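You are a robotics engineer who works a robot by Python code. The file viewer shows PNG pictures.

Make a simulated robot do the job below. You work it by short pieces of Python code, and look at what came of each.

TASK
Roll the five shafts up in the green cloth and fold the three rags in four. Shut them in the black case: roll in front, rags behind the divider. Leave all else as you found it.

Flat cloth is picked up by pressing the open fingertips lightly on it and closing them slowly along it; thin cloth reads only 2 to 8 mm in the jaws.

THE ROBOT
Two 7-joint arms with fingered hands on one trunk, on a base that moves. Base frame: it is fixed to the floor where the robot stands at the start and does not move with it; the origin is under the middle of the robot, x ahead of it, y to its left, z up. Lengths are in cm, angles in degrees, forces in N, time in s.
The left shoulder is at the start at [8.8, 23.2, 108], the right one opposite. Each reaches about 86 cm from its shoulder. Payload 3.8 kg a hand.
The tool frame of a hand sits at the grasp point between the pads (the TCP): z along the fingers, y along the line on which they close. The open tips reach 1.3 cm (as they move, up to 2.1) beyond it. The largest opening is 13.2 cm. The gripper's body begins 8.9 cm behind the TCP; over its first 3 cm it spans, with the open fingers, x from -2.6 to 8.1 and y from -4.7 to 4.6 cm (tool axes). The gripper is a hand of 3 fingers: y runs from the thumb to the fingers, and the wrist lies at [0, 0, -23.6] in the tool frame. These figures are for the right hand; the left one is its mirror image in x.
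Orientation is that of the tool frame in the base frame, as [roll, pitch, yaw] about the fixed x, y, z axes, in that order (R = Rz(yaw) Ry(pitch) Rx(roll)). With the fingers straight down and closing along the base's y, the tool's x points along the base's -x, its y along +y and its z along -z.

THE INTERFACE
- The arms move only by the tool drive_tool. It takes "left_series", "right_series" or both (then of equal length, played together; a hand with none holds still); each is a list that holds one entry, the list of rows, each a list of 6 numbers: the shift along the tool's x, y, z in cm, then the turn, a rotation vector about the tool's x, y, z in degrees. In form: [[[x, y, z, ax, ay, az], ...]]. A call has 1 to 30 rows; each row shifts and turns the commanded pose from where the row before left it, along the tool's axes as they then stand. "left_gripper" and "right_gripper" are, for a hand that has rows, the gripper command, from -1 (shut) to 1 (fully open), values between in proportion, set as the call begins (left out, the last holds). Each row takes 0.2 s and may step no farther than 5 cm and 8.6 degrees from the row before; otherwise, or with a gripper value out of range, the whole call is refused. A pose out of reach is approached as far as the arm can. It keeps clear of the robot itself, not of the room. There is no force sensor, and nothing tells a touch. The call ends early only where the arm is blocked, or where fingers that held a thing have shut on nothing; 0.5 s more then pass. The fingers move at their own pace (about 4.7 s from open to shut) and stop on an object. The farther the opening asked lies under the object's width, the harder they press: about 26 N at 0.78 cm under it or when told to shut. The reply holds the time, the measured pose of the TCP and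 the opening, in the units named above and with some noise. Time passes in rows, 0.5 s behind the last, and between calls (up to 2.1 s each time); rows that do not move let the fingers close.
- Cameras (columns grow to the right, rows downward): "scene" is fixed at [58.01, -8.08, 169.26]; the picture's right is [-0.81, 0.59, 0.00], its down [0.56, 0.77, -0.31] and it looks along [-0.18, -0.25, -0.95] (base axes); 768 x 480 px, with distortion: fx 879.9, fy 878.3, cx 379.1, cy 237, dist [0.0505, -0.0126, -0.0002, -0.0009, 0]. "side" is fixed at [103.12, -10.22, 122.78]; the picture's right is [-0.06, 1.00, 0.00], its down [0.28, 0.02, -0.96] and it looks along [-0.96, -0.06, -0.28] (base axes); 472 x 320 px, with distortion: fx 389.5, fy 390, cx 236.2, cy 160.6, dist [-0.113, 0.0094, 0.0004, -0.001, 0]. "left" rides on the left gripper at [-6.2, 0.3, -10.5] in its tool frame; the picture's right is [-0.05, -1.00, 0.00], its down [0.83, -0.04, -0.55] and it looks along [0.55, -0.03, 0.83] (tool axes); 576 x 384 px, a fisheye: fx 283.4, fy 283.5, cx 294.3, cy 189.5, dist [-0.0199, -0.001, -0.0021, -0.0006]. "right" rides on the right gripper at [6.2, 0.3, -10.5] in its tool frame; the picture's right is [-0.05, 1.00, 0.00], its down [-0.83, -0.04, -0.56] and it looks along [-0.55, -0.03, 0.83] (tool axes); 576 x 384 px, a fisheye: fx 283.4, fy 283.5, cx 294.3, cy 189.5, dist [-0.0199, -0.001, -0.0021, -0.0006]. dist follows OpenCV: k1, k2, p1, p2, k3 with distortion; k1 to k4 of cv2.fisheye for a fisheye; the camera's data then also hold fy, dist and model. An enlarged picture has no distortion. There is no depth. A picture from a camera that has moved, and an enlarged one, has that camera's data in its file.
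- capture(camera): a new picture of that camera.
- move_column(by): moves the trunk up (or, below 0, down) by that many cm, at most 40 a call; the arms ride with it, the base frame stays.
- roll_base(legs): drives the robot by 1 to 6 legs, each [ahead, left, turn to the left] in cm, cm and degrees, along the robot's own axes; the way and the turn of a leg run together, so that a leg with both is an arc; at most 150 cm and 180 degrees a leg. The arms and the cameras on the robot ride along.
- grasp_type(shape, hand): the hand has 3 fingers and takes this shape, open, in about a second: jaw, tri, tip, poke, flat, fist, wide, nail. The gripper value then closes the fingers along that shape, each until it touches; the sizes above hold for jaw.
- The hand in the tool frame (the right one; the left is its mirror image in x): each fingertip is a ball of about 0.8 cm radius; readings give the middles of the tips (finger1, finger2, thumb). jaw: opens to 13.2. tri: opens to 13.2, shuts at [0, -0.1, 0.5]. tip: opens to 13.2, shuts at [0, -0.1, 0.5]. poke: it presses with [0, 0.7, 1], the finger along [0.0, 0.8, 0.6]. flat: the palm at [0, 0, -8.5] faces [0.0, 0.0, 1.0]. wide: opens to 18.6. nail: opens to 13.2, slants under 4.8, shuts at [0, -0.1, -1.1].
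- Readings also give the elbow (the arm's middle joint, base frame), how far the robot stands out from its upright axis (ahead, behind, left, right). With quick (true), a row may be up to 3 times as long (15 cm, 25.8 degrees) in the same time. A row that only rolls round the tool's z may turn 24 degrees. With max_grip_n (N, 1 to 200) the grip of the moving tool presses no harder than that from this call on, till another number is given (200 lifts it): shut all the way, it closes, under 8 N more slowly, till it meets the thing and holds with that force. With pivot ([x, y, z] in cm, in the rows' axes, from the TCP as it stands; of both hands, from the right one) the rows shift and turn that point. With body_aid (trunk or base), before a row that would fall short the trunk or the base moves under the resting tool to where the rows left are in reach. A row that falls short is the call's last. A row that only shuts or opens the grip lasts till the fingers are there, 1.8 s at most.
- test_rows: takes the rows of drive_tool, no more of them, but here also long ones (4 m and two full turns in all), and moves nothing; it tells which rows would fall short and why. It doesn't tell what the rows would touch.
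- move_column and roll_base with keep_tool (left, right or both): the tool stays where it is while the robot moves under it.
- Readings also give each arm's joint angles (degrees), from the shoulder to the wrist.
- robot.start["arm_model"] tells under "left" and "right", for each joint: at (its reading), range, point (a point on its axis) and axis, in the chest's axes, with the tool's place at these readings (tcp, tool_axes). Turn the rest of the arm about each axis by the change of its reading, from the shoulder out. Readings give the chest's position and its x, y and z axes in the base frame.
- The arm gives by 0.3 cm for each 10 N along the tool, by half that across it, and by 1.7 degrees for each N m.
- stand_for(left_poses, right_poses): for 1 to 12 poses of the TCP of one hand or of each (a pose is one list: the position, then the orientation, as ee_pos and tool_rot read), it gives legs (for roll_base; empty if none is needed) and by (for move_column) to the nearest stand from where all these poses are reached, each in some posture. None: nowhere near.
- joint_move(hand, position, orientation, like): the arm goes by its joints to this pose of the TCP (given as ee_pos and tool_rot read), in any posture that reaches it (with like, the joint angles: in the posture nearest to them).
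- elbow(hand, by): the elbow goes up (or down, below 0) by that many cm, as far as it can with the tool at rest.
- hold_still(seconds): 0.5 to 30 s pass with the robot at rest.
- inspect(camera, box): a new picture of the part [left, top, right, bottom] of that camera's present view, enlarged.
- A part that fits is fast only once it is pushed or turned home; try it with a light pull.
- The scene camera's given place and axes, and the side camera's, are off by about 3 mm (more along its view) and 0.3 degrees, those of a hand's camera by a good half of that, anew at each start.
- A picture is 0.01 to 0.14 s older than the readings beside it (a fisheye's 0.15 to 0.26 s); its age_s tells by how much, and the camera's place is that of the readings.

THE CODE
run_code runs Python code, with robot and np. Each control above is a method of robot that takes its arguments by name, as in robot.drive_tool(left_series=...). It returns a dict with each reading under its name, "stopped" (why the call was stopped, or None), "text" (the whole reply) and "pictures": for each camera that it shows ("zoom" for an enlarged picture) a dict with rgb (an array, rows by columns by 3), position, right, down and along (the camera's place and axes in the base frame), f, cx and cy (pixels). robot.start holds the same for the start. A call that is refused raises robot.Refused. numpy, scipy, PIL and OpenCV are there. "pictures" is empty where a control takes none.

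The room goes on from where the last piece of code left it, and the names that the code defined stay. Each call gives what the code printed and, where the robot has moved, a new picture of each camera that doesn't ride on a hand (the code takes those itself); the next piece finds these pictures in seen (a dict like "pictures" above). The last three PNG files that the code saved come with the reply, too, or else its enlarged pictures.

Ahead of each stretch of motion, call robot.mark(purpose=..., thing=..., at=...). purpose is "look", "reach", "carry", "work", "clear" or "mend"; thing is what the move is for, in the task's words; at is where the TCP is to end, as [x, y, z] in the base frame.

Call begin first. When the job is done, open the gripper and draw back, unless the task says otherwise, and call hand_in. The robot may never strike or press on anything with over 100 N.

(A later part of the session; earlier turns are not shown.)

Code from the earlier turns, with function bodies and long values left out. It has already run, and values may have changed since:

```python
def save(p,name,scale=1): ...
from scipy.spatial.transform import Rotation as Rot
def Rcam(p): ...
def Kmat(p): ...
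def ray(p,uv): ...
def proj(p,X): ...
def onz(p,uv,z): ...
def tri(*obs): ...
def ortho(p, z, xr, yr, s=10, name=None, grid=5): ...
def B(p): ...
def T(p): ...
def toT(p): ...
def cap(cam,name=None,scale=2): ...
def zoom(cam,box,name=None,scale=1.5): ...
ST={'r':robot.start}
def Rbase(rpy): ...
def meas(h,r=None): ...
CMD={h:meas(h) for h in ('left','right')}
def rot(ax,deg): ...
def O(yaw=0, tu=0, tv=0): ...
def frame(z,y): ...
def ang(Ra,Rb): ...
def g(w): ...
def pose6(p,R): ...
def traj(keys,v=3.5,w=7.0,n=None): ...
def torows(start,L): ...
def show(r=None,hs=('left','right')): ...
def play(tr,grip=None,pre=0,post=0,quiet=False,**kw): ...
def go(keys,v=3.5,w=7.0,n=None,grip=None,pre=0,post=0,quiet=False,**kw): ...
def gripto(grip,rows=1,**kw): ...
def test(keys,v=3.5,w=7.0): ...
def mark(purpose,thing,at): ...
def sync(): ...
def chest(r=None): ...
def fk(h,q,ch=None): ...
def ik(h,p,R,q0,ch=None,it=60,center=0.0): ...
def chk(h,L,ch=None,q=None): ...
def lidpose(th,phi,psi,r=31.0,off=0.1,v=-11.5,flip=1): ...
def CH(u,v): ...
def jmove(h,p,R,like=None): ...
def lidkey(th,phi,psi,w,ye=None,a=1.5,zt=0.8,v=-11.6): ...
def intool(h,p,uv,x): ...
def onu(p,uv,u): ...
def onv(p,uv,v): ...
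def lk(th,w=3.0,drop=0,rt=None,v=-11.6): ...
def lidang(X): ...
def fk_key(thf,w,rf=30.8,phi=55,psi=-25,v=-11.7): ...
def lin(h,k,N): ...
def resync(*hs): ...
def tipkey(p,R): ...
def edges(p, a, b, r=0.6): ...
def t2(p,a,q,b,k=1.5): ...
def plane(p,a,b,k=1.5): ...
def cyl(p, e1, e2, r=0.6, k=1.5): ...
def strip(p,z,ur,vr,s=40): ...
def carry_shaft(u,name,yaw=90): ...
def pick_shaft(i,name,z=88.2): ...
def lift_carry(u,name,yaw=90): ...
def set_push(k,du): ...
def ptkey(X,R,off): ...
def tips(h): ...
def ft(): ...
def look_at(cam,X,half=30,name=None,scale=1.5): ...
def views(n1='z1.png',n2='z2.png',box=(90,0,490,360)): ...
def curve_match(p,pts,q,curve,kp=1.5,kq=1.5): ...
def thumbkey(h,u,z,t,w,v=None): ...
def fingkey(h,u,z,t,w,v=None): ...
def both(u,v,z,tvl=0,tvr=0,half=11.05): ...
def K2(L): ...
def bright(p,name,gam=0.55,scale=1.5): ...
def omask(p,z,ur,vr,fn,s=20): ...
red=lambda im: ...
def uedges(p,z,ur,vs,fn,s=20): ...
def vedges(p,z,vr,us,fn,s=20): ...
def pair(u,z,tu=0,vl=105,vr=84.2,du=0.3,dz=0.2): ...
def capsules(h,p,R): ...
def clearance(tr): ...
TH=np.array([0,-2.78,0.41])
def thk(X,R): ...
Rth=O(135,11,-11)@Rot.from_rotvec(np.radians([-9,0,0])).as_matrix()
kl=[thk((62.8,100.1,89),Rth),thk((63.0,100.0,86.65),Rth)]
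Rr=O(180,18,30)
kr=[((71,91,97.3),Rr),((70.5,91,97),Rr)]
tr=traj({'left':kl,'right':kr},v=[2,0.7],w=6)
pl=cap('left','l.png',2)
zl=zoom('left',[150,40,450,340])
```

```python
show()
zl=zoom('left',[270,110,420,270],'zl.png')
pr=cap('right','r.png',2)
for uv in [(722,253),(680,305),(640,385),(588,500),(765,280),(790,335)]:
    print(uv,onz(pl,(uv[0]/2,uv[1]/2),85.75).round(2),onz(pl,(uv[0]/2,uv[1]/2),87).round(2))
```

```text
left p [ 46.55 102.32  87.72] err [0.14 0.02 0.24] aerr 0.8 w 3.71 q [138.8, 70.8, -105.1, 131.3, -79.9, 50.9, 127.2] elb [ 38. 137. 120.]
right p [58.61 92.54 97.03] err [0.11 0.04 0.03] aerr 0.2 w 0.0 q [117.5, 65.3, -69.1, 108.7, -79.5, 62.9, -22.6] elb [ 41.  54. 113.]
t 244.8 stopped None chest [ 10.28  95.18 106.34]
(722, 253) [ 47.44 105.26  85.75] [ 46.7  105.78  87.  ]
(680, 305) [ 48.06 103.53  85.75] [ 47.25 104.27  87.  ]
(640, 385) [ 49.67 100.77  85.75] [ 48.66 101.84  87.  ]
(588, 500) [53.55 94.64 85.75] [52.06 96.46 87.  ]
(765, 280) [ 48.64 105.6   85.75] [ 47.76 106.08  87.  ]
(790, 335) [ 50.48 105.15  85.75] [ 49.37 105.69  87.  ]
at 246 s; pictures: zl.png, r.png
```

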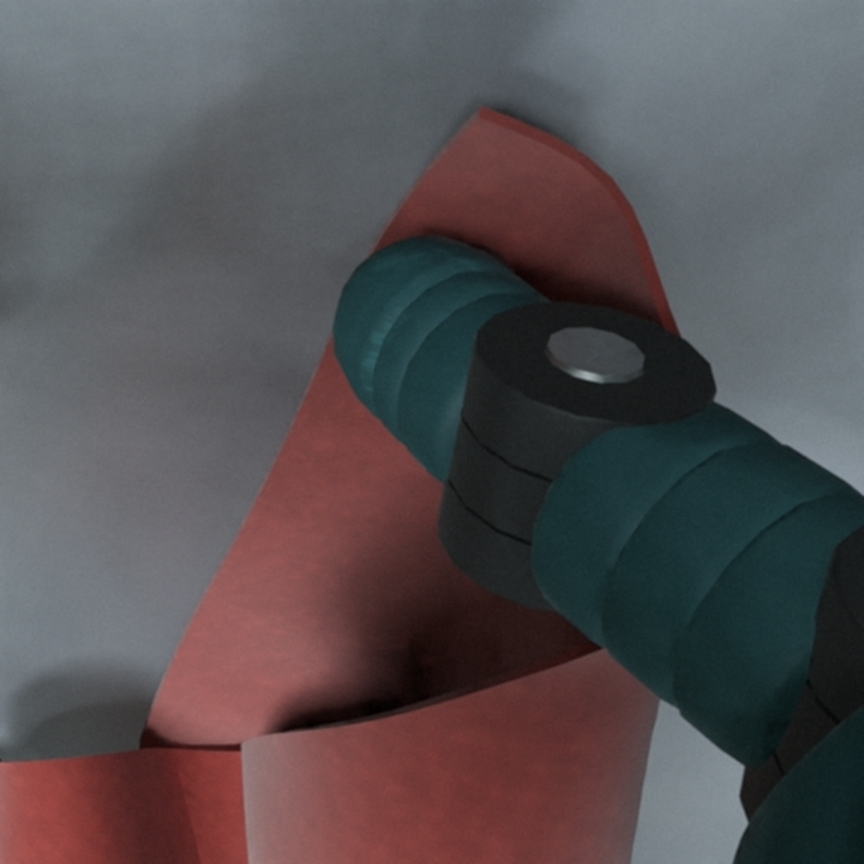

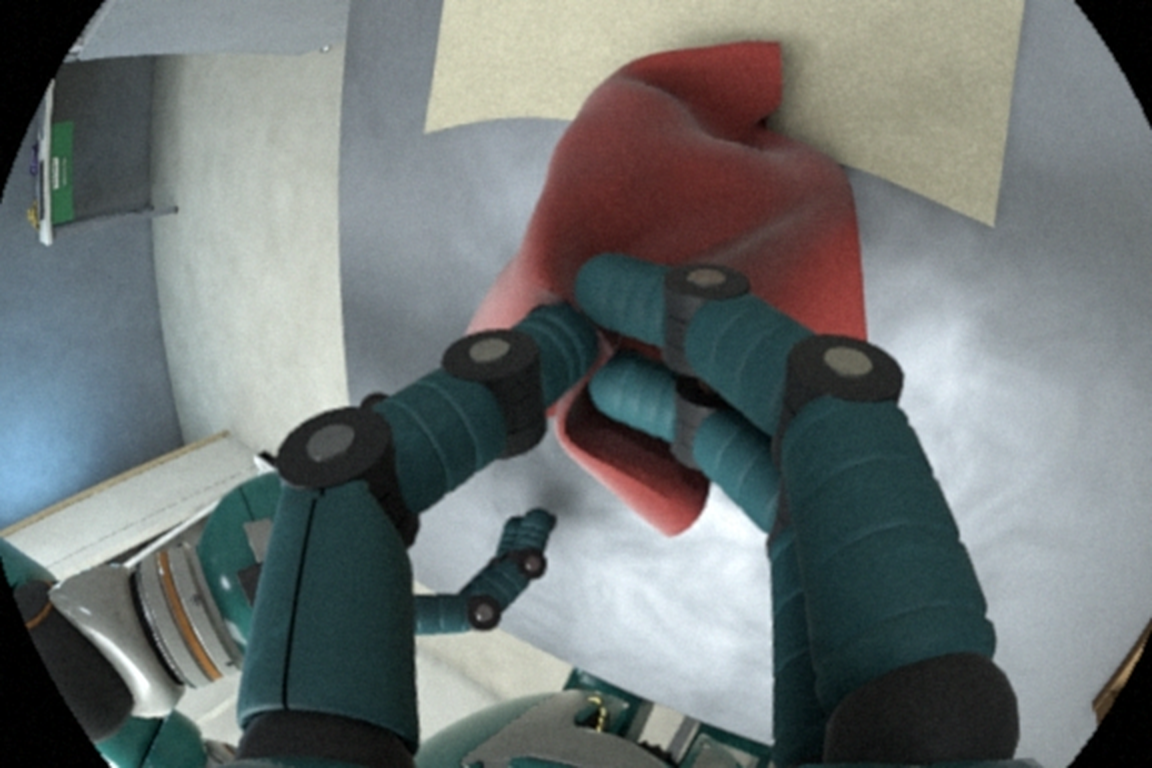

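```python
p0,R0_=CMD['left']
keys={'left':[(p0+[0.2,0.5,2.0],R0_),((50.6,103.3,89.8),O(149))],'right':[CMD['right']]*2}
tr=traj(keys,v=1.5,w=6);print(clearance(tr))
mark('mend','the red rag',(50.7,103.1,87.2))
play({'left':tr['left']})
pl=cap('left','l.png',2)
zl=zoom('left',[150,40,450,340])
im=ortho(zl,85.7,(42,62),(92,112),s=36,name='o.png',grid=2)
```

```text
[8.1 7.9 6.9 5.3 3.9 3. ]
left p [ 50.55 103.38  89.77] err [-0.05  0.08 -0.03] aerr 0.4 w 3.6 q [144.4, 57.9, -107.0, 113.3, -66.3, 68.8, 135.0] elb [ 41. 130. 123.]
t 247.5 stopped None chest [ 10.28  95.2  106.37]
at 248 s; pictures: scene, side, l.png, o.png
```

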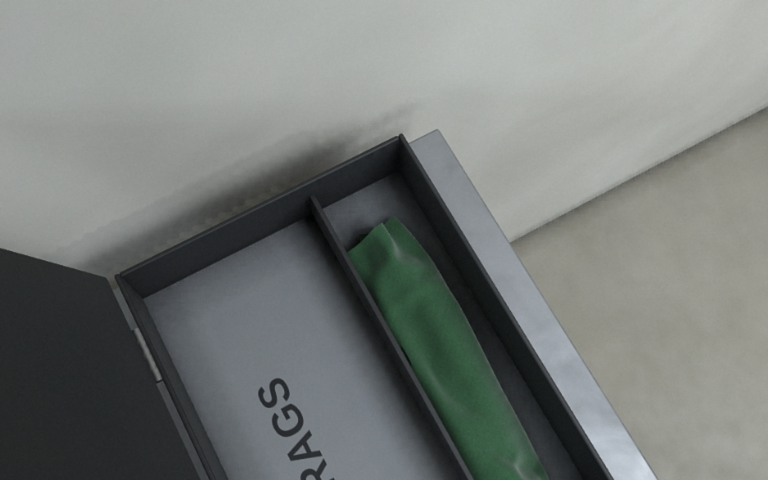

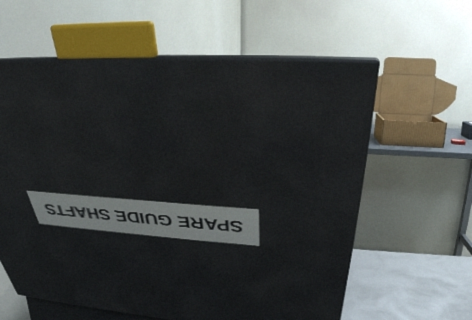

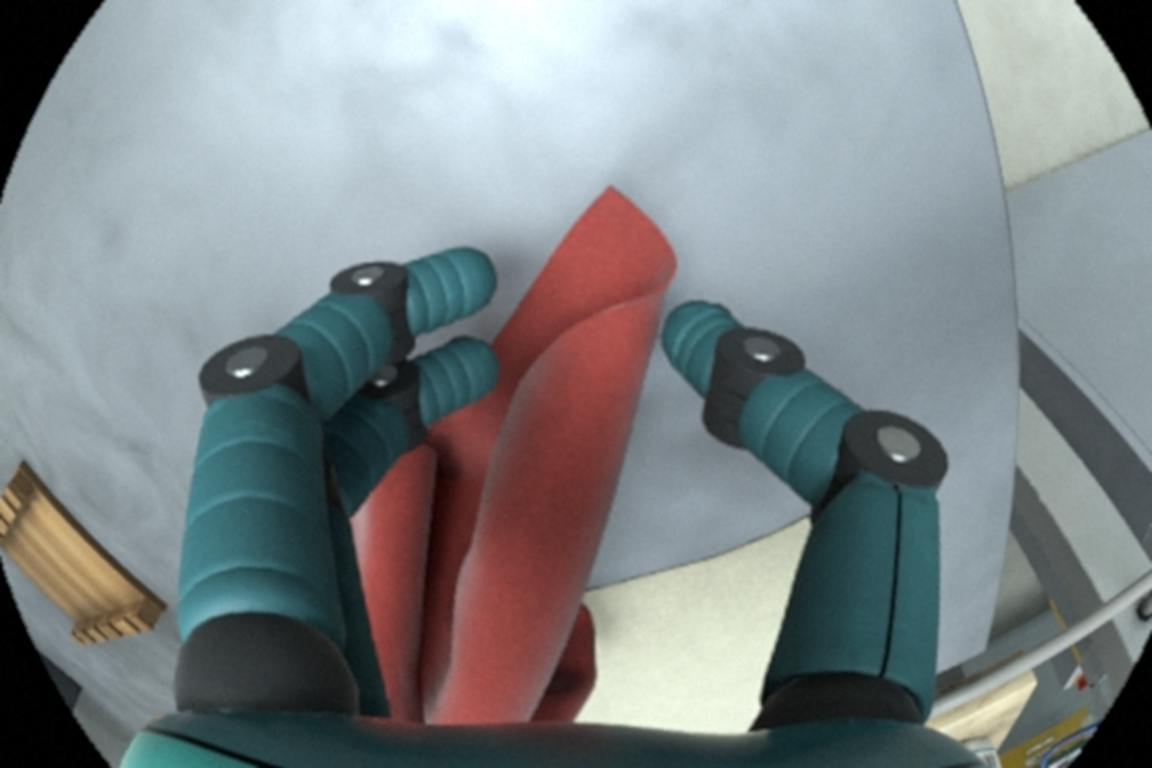

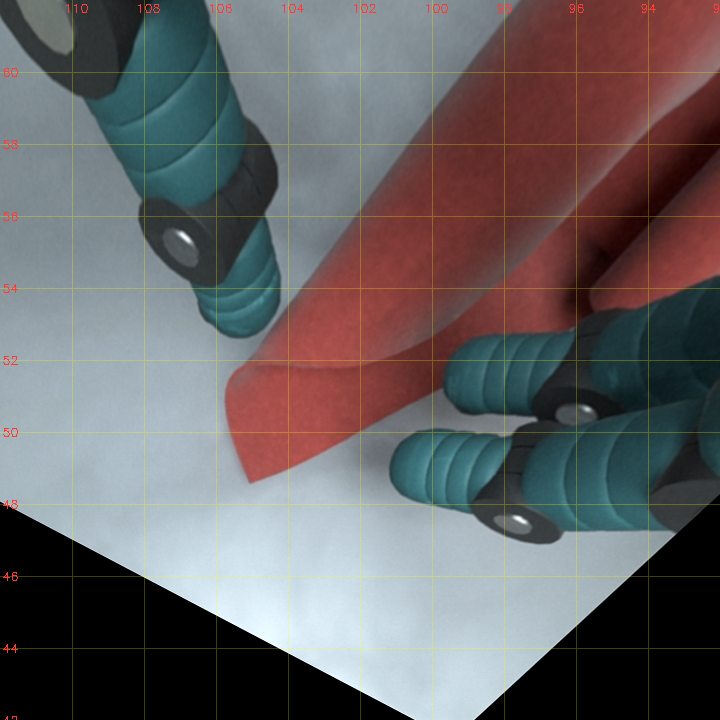

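```python
go({'left':[((51.35,103.2,88.4),O(136)),((51.45,103.15,87.05),O(133))]},v=[1.2,0.6],w=6)
gripto({'left':0},rows=10,max_grip_n=6)
print(ST['r']['left_fingertips'])
pl=cap('left','l.png',2)
zl=zoom('left',[230,80,370,240],'zl.png')
```

```text
left p [ 51.45 103.18  87.21] err [0.   0.03 0.16] aerr 0.1 w 3.64 q [139.7, 56.5, -105.8, 111.9, -70.1, 68.0, 119.5] elb [ 42. 130. 121.]
t 249.0 stopped None chest [ 10.23  95.2  106.38]
left p [ 51.5  103.14  87.33] err [ 0.05 -0.01  0.28] aerr 0.2 w 0.0 q [139.8, 56.7, -105.8, 112.0, -70.2, 67.9, 119.5] elb [ 42. 130. 121.]
t 253.3 stopped None chest [ 10.24  95.19 106.38]
[[-1.25, 0.45, 0.64], [1.2, 0.58, 0.55], [-0.04, -0.64, 0.53]]
at 253 s; pictures: scene, side, l.png, zl.png
```

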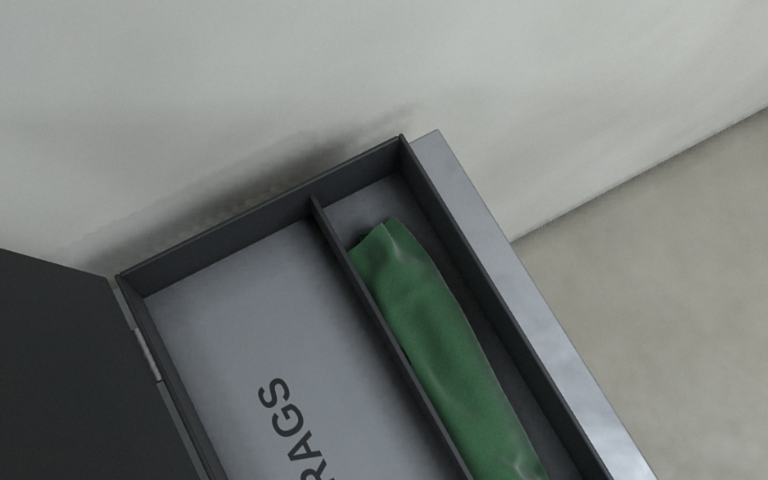

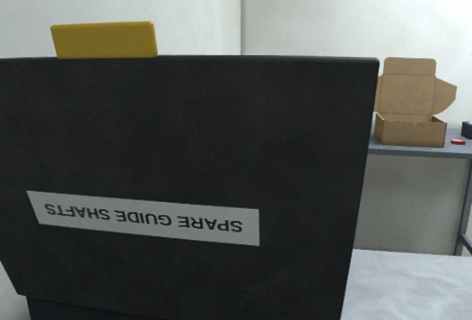

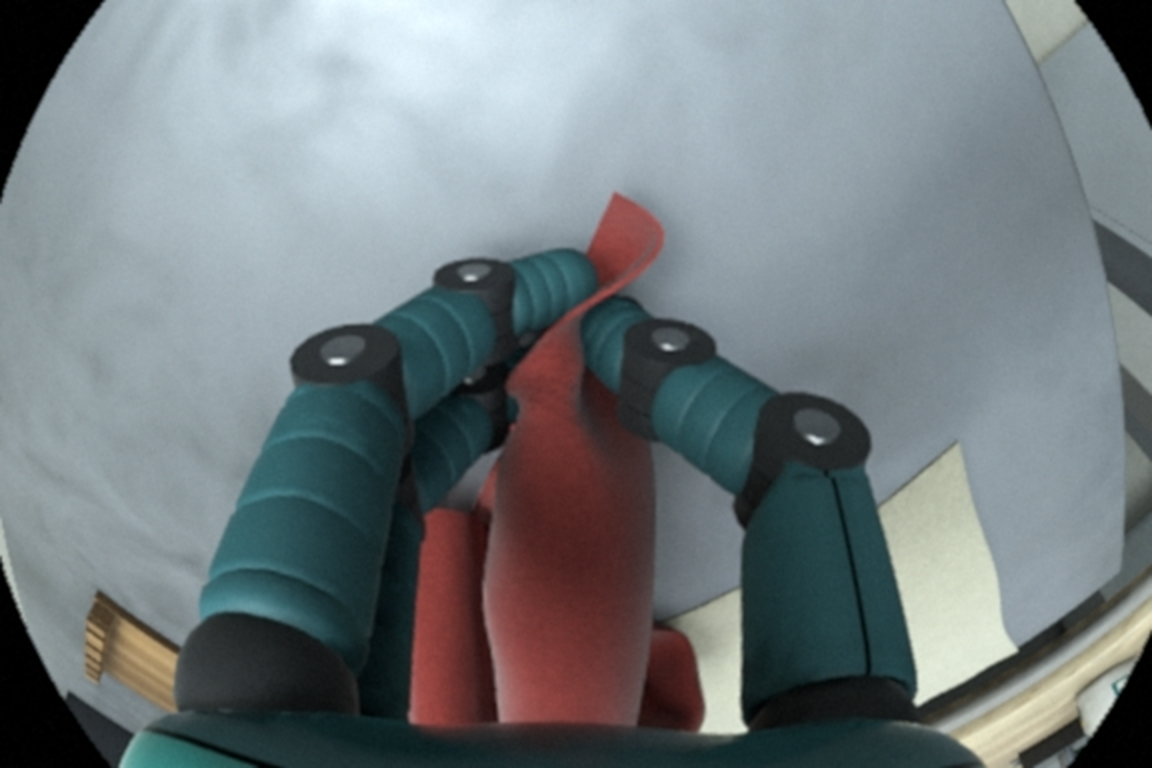

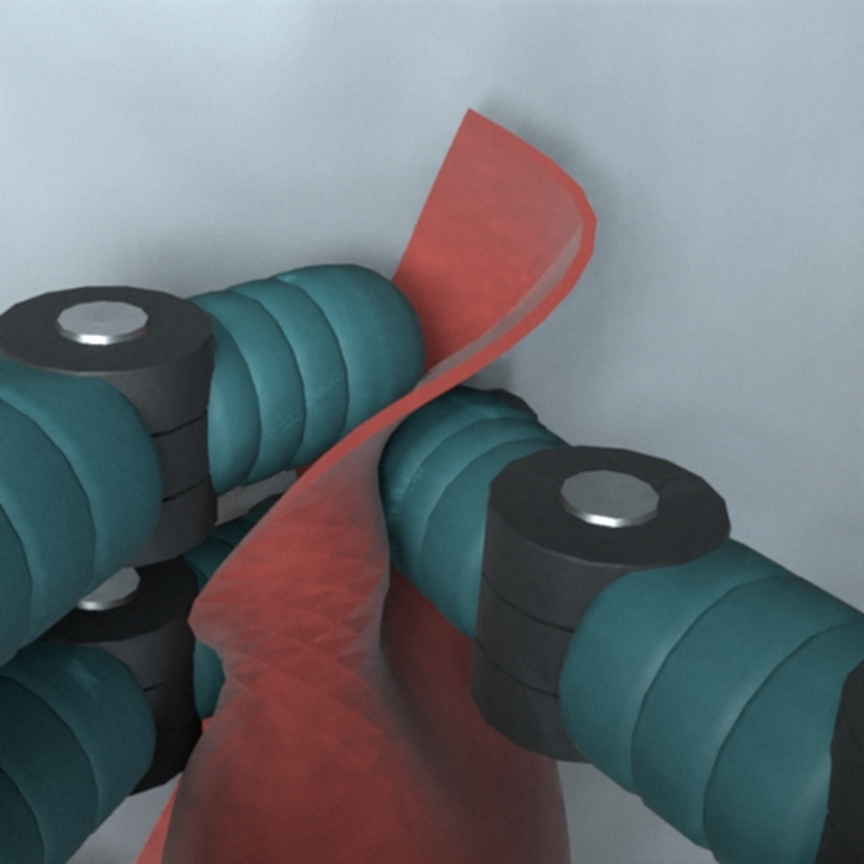

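```python
keys={'left':[((51.3,103.4,90),O(130)),((50,104.5,98),O(105,0,-14))],'right':[CMD['right']]*2}
tr=traj(keys,v=[1.0,2.0],w=6);print(clearance(tr))
mark('mend','the red rag',(50,104,114))
play({'left':tr['left']})
pl=cap('left','l.png',2);pr=cap('right','r.png',2)
r=test({'left':[((50,103,114),O(90,8,-22))],'right':[((50,83,96),O(90,0,55))]})
```

```text
[2.8 2.4 2.2 2.5 3.8 5.7 7.7 9. ]
left p [ 49.99 104.57  97.96] err [-0.01  0.07 -0.04] aerr 0.2 w 0.0 q [142.2, 72.9, -93.6, 115.5, -59.1, 72.0, 83.7] elb [ 37. 137. 122.]
t 255.3 stopped None chest [ 10.28  95.21 106.34]
16 rows: every row is in reach
left fingertips at the last pose, as now bent (base frame): [[62.8, 96.6, 112.9], [62.3, 94.4, 113.7], [63.7, 95.4, 113.6]]
right fingertips at the last pose, as now bent (base frame): [[60.0, 75.6, 94.7], [60.1, 76.9, 96.7], [61.4, 76.0, 95.7]]
at 255 s; pictures: scene, side, l.png, r.png
```

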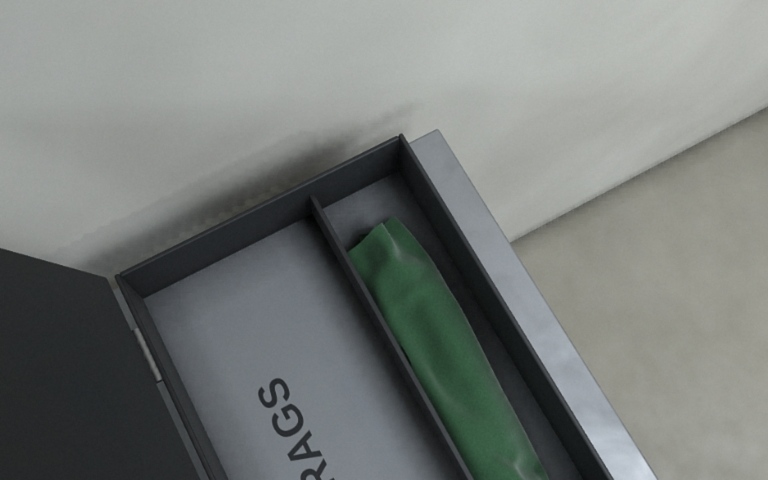

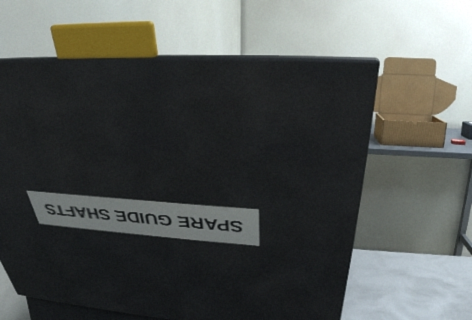

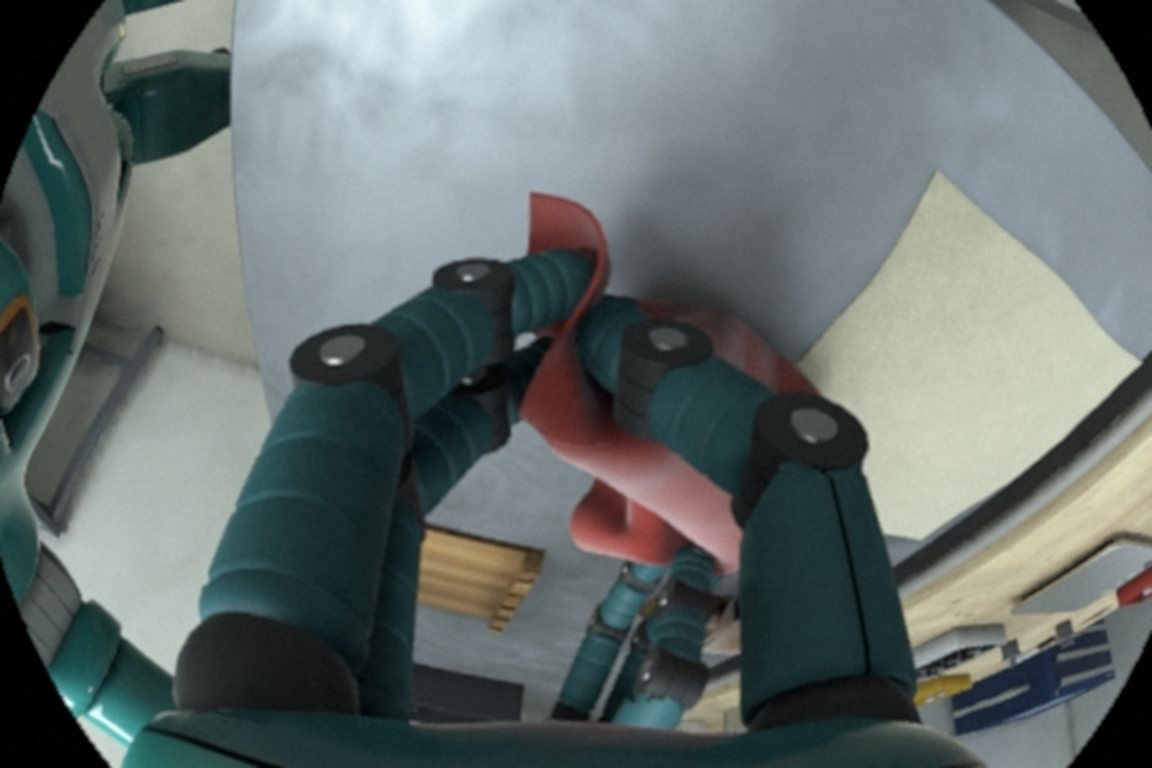

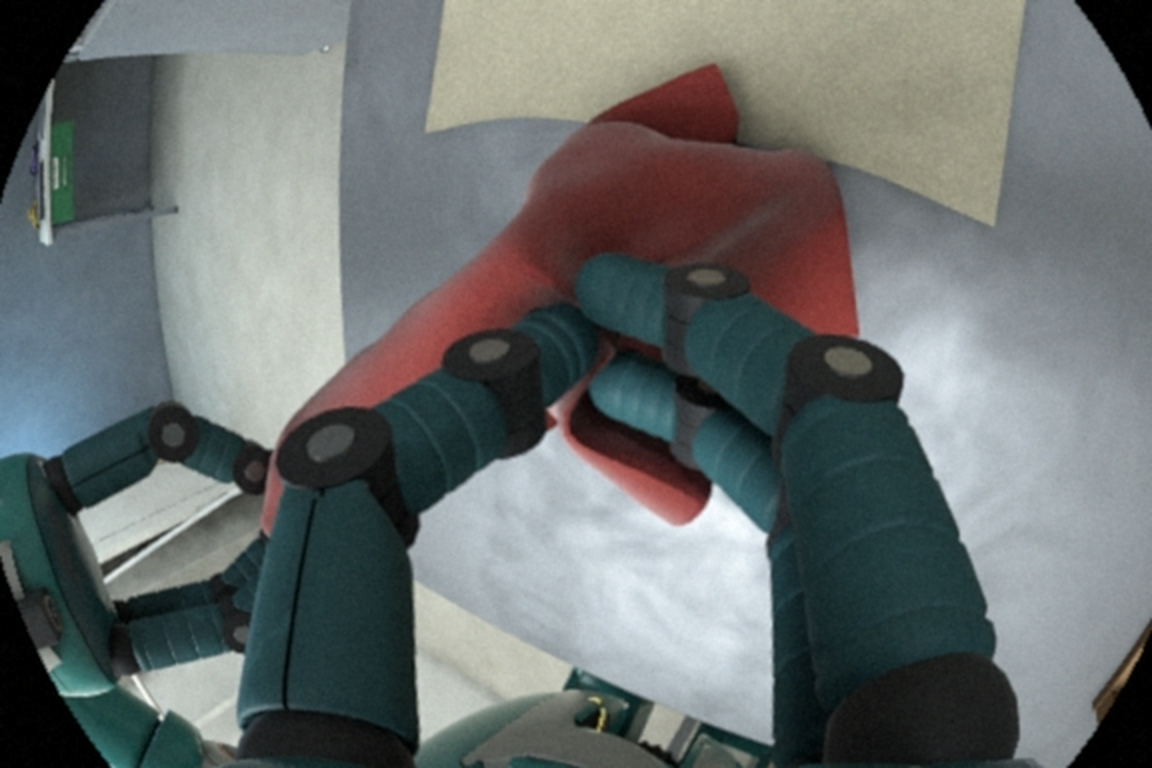

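```python
keys={'left':[((50,104,100),O(100,2,-16)),((49,102,108),O(93,6,-20)),((48,100,115.5),O(90,8,-22))],
      'right':[((58.5,91,98),O(175,12,32)),((55,85,99),O(130,5,45)),((48,82,96),O(90,0,55))]}
tr=traj(keys,n=[4,6,6]);print(clearance(tr))
play(tr,grip={'right':5})
pl=cap('left','l.png',2);pr=cap('right','r.png',2)
```

```text
[ 9.1  9.2  9.4  9.7  9.9 10.2 10.8 11.5 12.4 13.1 13.8 14.5 15.1 15.6 16.3 17.1 18.  19.  20.  20.9 21.5]
left p [ 48.04 100.09 115.47] err [ 0.04  0.09 -0.03] aerr 0.4 w 0.0 q [153.1, 69.9, -78.5, 103.8, -50.5, 83.7, 72.7] elb [ 35. 135. 127.]
right p [48.14 82.08 96.02] err [0.14 0.08 0.02] aerr 0.2 w 4.9 q [98.8, 97.7, -69.1, 123.2, -33.1, 46.5, 26.5] elb [ 27.  42. 113.]
t 260.0 stopped None chest [ 10.27  95.19 106.37]
at 261 s; pictures: scene, side, l.png, r.png
```

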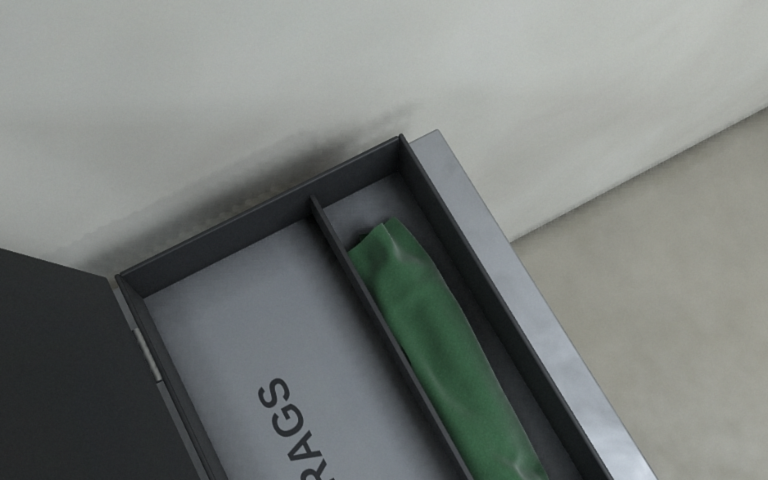

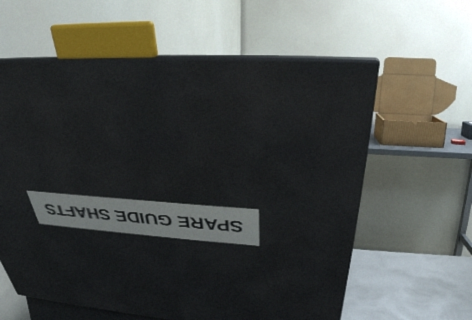

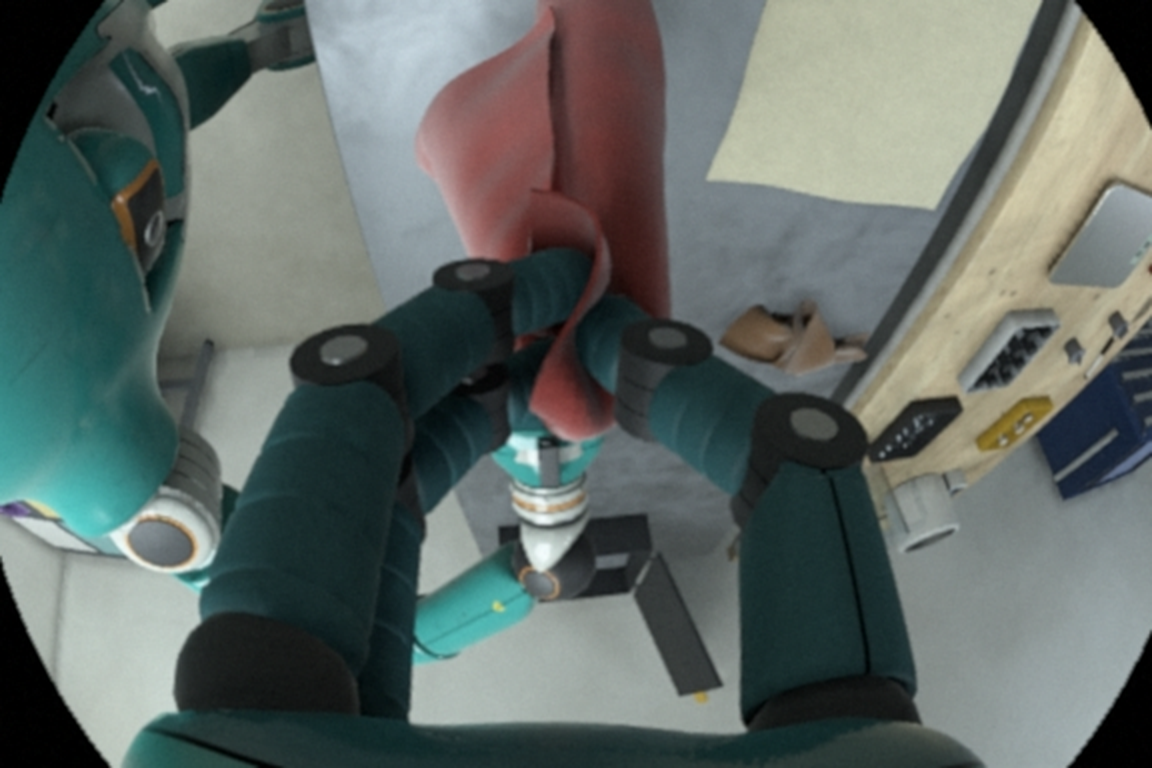

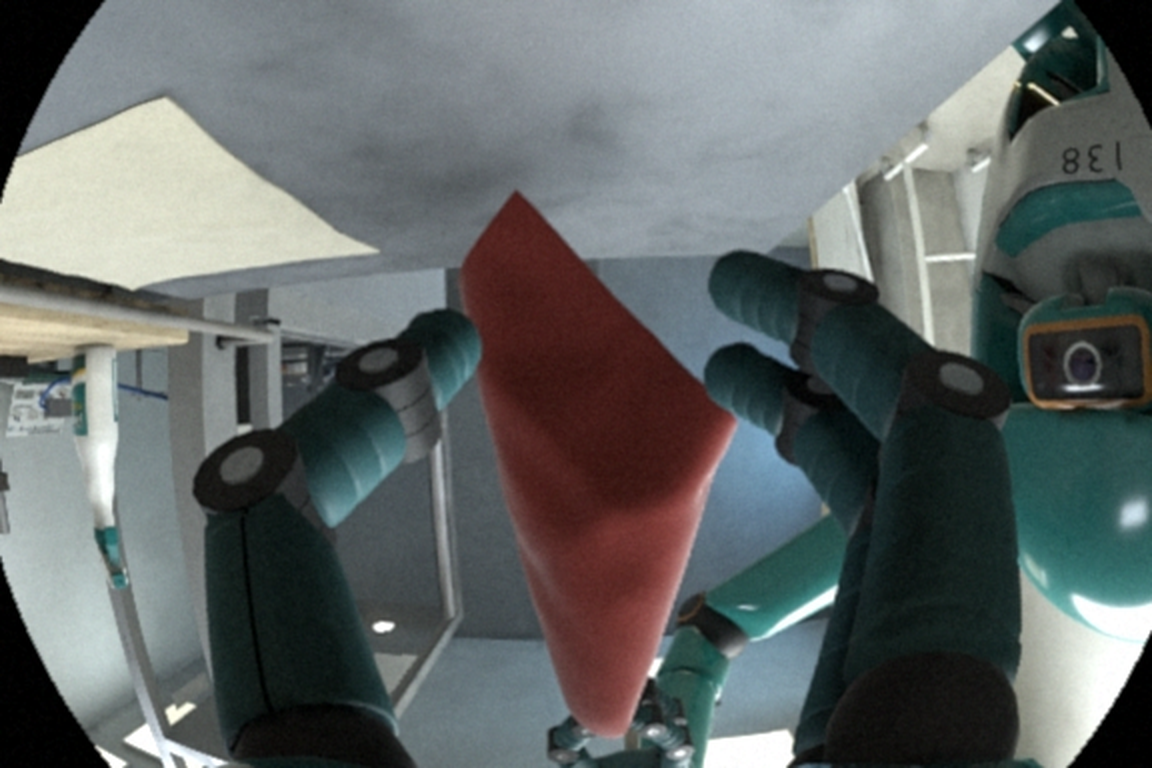

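```python
zl=zoom('left',[190,0,370,90],'zl.png')
zr=zoom('right',[180,70,420,384],'zr.png')
z3=zoom('left',[200,0,380,240],'z3.png')
```

```text
at 262 s; pictures: zl.png, zr.png, z3.png
```

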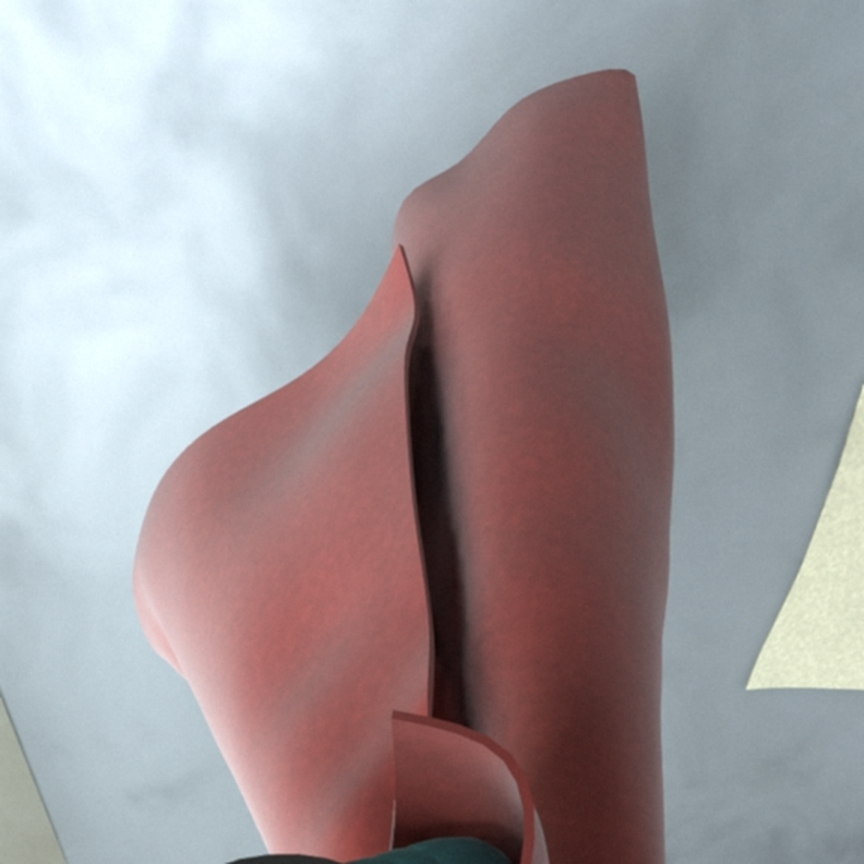

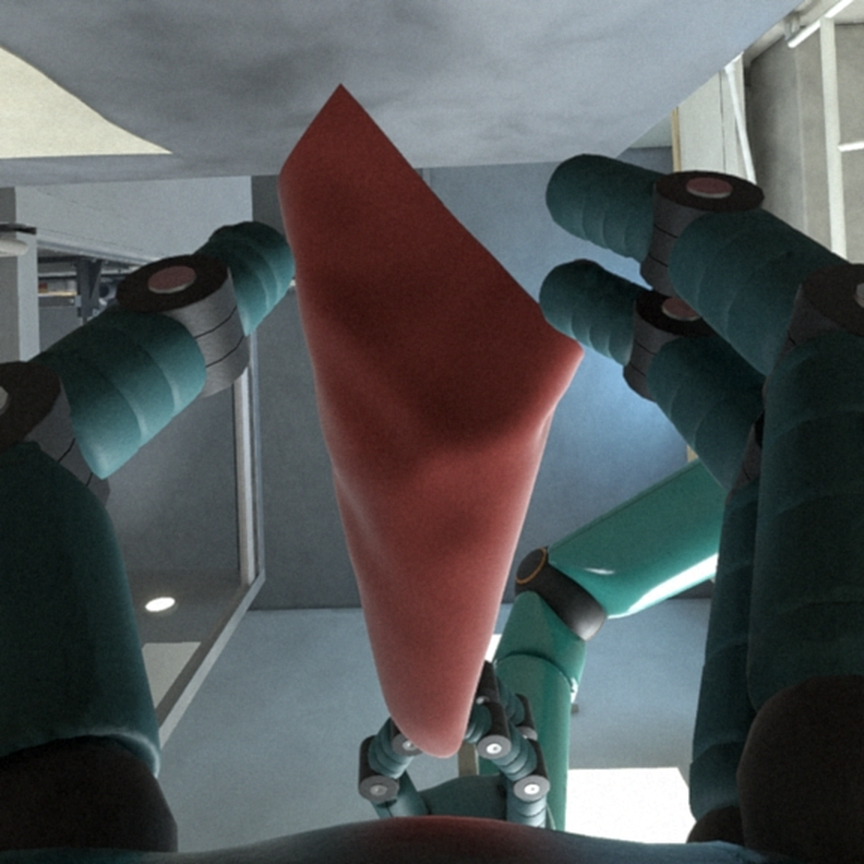

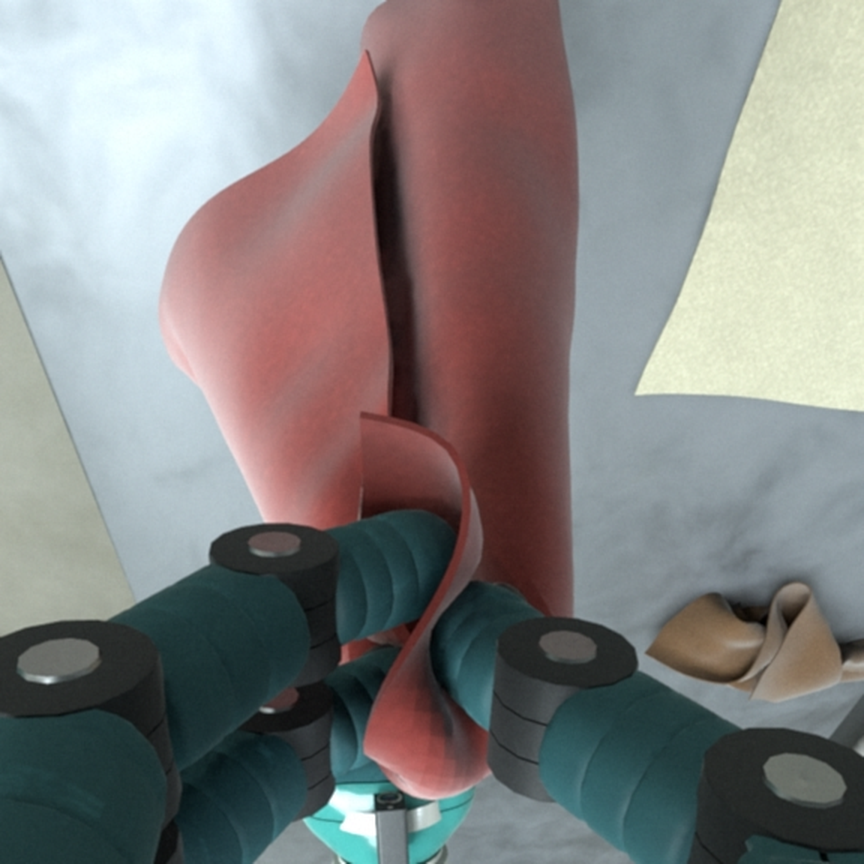

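```python
k=1.5
G=meas('left')[0]+meas('left')[1]@np.array([0,0,.5])
def ondist(p,uv,C,d):
    o,dr=ray(p,uv);b=(o-C)@dr;c=(o-C)@(o-C)-d*d;disc=b*b-c
    return o+dr*(-b+np.sqrt(disc)) if disc>0 else None
print('grip',G)
print('near fold tip',t2(zl,(135,580),zr,(582,350)))
print('far flute tip',t2(zl,(632,73),zr,(281,175)))
for d in (19,20,21,22.5): 
    X=ondist(zl,(402/k,245/k),G,d);print(d,'corner',X.round(1),proj(zr,X)*k)
for v in (94,96,98,100):
    X=onv(zr,(340/k,85/k),v);print('bottom',X.round(1),np.linalg.norm(X-G).round(1),proj(zl,X)*k)
```

```text
grip [ 48.1   99.9  115.01]
near fold tip (array([41.6 , 95.76, 98.81]), [0.14, 0.14])
far flute tip (array([ 54.61, 102.35,  89.22]), [0.71, 0.71])
19 corner [ 48.  101.3  96.1] [[422.42 294.02]]
20 corner [ 48.1 100.9  95. ] [[420.47 273.64]]
21 corner [ 48.2 100.6  94. ] [[418.5  253.02]]
22.5 corner [ 48.2 100.1  92.5] [[415.5  221.56]]
bottom [50.9 94.  87.9] 27.9 [[486.95 431.91]]
bottom [51.2 96.  87.1] 28.3 [[495.33 346.5 ]]
bottom [51.4 98.  86.4] 28.9 [[504.38 254.37]]
bottom [ 51.7 100.   85.6] 29.6 [[514.16 154.71]]
at 262 s; pictures: none, as the robot has not moved
```

```python
Rl0=CMD['left'][1]
def yawkeys(p1,dy,n=4):
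    p0=CMD['left'][0]
    return [(p0+(np.array(p1)-p0)*min(1,s*1.0),rot('z',dy*s)@Rl0) for s in np.linspace(0,1,n+1)[1:]]
for p1,dy in (((48,100,117),-162),((46,106,117),-162),((46,106,117),-140),((58,100,117),110)):
    print(p1,dy);test({'left':yawkeys(p1,dy)},w=8)
    chk('left',yawkeys(p1,dy),CH(5.9,95.2))
```

```text
(48, 100, 117) -162
23 rows: left hand would fall short: row 20, 21, 23 (row 20: joint 1, 6 at its end (1 is at the shoulder); short by 0.3 cm and 8.0 degrees; the last pose is in reach with the trunk moved by 5.0 cm; with body_aid the robot looks for a place from which the rows are in reach)
left fingertips at the last pose, as now bent (base frame): [[61.2, 92.1, 115.9], [61.0, 94.3, 116.7], [60.0, 93.0, 116.5]]
left [ 48.   100.   115.88] [141.  62. -66.  90. -45.  97.  31.] e 0.0 elb [ 39. 132. 124.]
left [ 48.   100.   116.25] [148.  52. -79.  74. -36. 110. -14.] e 0.0 elb [ 40. 127. 126.]
left [ 48.   100.   116.62] [158.  41. -96.  63. -32. 115. -61.] e 2.6 elb [ 39. 120. 130.]
left [ 48. 100. 117.] [ 164.   35. -103.   63.  -39.  115. -104.] e 4.1 elb [ 37. 116. 132.]
(46, 106, 117) -162
23 rows: left hand would fall short: row 20, 21, 22 (row 20: joint 1, 6 at its end (1 is at the shoulder); short by 0.4 cm and 8.0 degrees; the last pose is in reach with the trunk moved by 5.0 cm; with body_aid the robot looks for a place from which the rows are in reach)
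left fingertips at the last pose, as now bent (base frame): [[60.0, 98.3, 115.8], [59.8, 100.5, 116.7], [58.8, 99.2, 116.5]]
left [ 47.5  101.5  115.88] [141.  65. -66.  92. -44.  98.  31.] e 0.0 elb [ 39. 134. 123.]
left [ 47.   103.   116.25] [147.  58. -78.  79. -35. 110. -14.] e 0.0 elb [ 39. 130. 126.]
left [ 46.5  104.5  116.62] [157.  50. -94.  73. -33. 115. -59.] e 2.5 elb [ 38. 125. 130.]
left [ 46. 106. 117.] [ 164.   47. -100.   78.  -40.  115. -100.] e 3.7 elb [ 36. 123. 132.]
(46, 106, 117) -140
20 rows: left hand would fall short: row 19 (row 19: joint 1, 6 at its end (1 is at the shoulder); short by 0.3 cm and 4.0 degrees; the last pose is in reach with the trunk moved by 5.0 cm; with body_aid the robot looks for a place from which the rows are in reach)
left fingertips at the last pose, as now bent (base frame): [[60.3, 98.6, 115.9], [59.2, 100.5, 116.7], [58.8, 98.9, 116.6]]
left [ 47.5  101.5  115.88] [140.  65. -65.  94. -46.  96.  37.] e 0.0 elb [ 39. 134. 123.]
left [ 47.   103.   116.25] [145.  61. -75.  83. -37. 107.  -2.] e 0.0 elb [ 39. 131. 125.]
left [ 46.5  104.5  116.62] [153.  54. -88.  75. -33. 115. -40.] e 1.0 elb [ 39. 127. 128.]
left [ 46. 106. 117.] [162.  49. -99.  75. -35. 115. -79.] e 3.7 elb [ 37. 124. 131.]
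(58, 100, 117) 110
16 rows: every row is in reach
left fingertips at the last pose, as now bent (base frame): [[69.8, 91.1, 115.9], [72.0, 91.4, 116.7], [70.6, 92.3, 116.5]]
left [ 50.5  100.   115.88] [145.  64. -64. 104. -66.  93. 106.] e 0.0 elb [ 38. 133. 125.]
left [ 53.   100.   116.25] [151.  59. -72.  99. -72.  97. 131.] e 0.0 elb [ 38. 130. 127.]
left [ 55.5  100.   116.62] [157.  51. -83.  90. -72. 101. 153.] e 0.0 elb [ 38. 126. 130.]
left [ 58. 100. 117.] [164.  41. -97.  74. -67. 104. 169.] e 0.0 elb [ 37. 120. 132.]
at 262 s; pictures: scene, side
```

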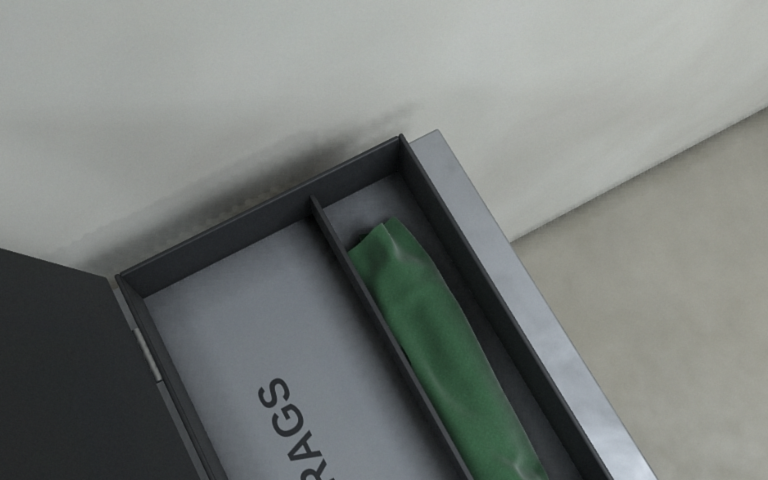

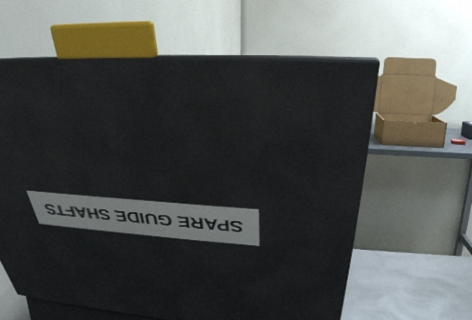

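```python
kl=[((48,100,116.8),O(55,8,-17)),((48,100,117),O(13,7,-12)),((48,100,117),O(-30,5,-7)),((48,100,117),O(-72,3,-3))]
kr=[((48,82,97),O(90,0,60)),((48,82,98),O(90,0,65)),((48,82,99),O(90,0,70)),((48,82.5,100),O(90,0,75))]
r=test({'left':kl,'right':kr},w=7)
print(clearance(traj({'left':kl,'right':kr},w=7)))
if 'every row' in r['text']:
    mark('mend','the red rag',(48,97,101))
    go({'left':kl,'right':kr},w=7,post=3)
    pl=cap('left','l.png',2);pr=cap('right','r.png',2)
    zr=zoom('right',[180,70,420,384],'zr.png')
```

```text
24 rows: every row is in reach
left fingertips at the last pose, as now bent (base frame): [[61.4, 91.8, 116.4], [61.1, 94.2, 116.3], [60.1, 92.8, 116.4]]
right fingertips at the last pose, as now bent (base frame): [[55.2, 76.2, 98.7], [55.3, 76.8, 101.0], [61.9, 75.5, 99.9]]
[21.6 21.7 21.7 21.8 21.8 21.7 21.6 21.5 21.4 21.3 21.2 21.1 21.  20.9 20.8 20.7 20.5 20.4 20.3 20.1 19.9 19.7 19.5 19.4]
left p [ 48.01 100.04 116.94] err [ 0.01  0.04 -0.06] aerr 0.1 w 0.0 q [149.7, 53.6, -68.4, 88.6, -56.2, 109.6, -83.6] elb [ 40. 127. 127.]
right p [ 48.11  82.55 100.  ] err [0.11 0.05 0.  ] aerr 0.2 w 4.9 q [86.5, 99.5, -63.5, 121.3, -3.5, 44.5, -2.1] elb [ 25.  41. 112.]
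t 267.2 stopped None chest [ 10.25  95.2  106.4 ]
at 269 s; pictures: scene, side, l.png, r.png, zr.png
```

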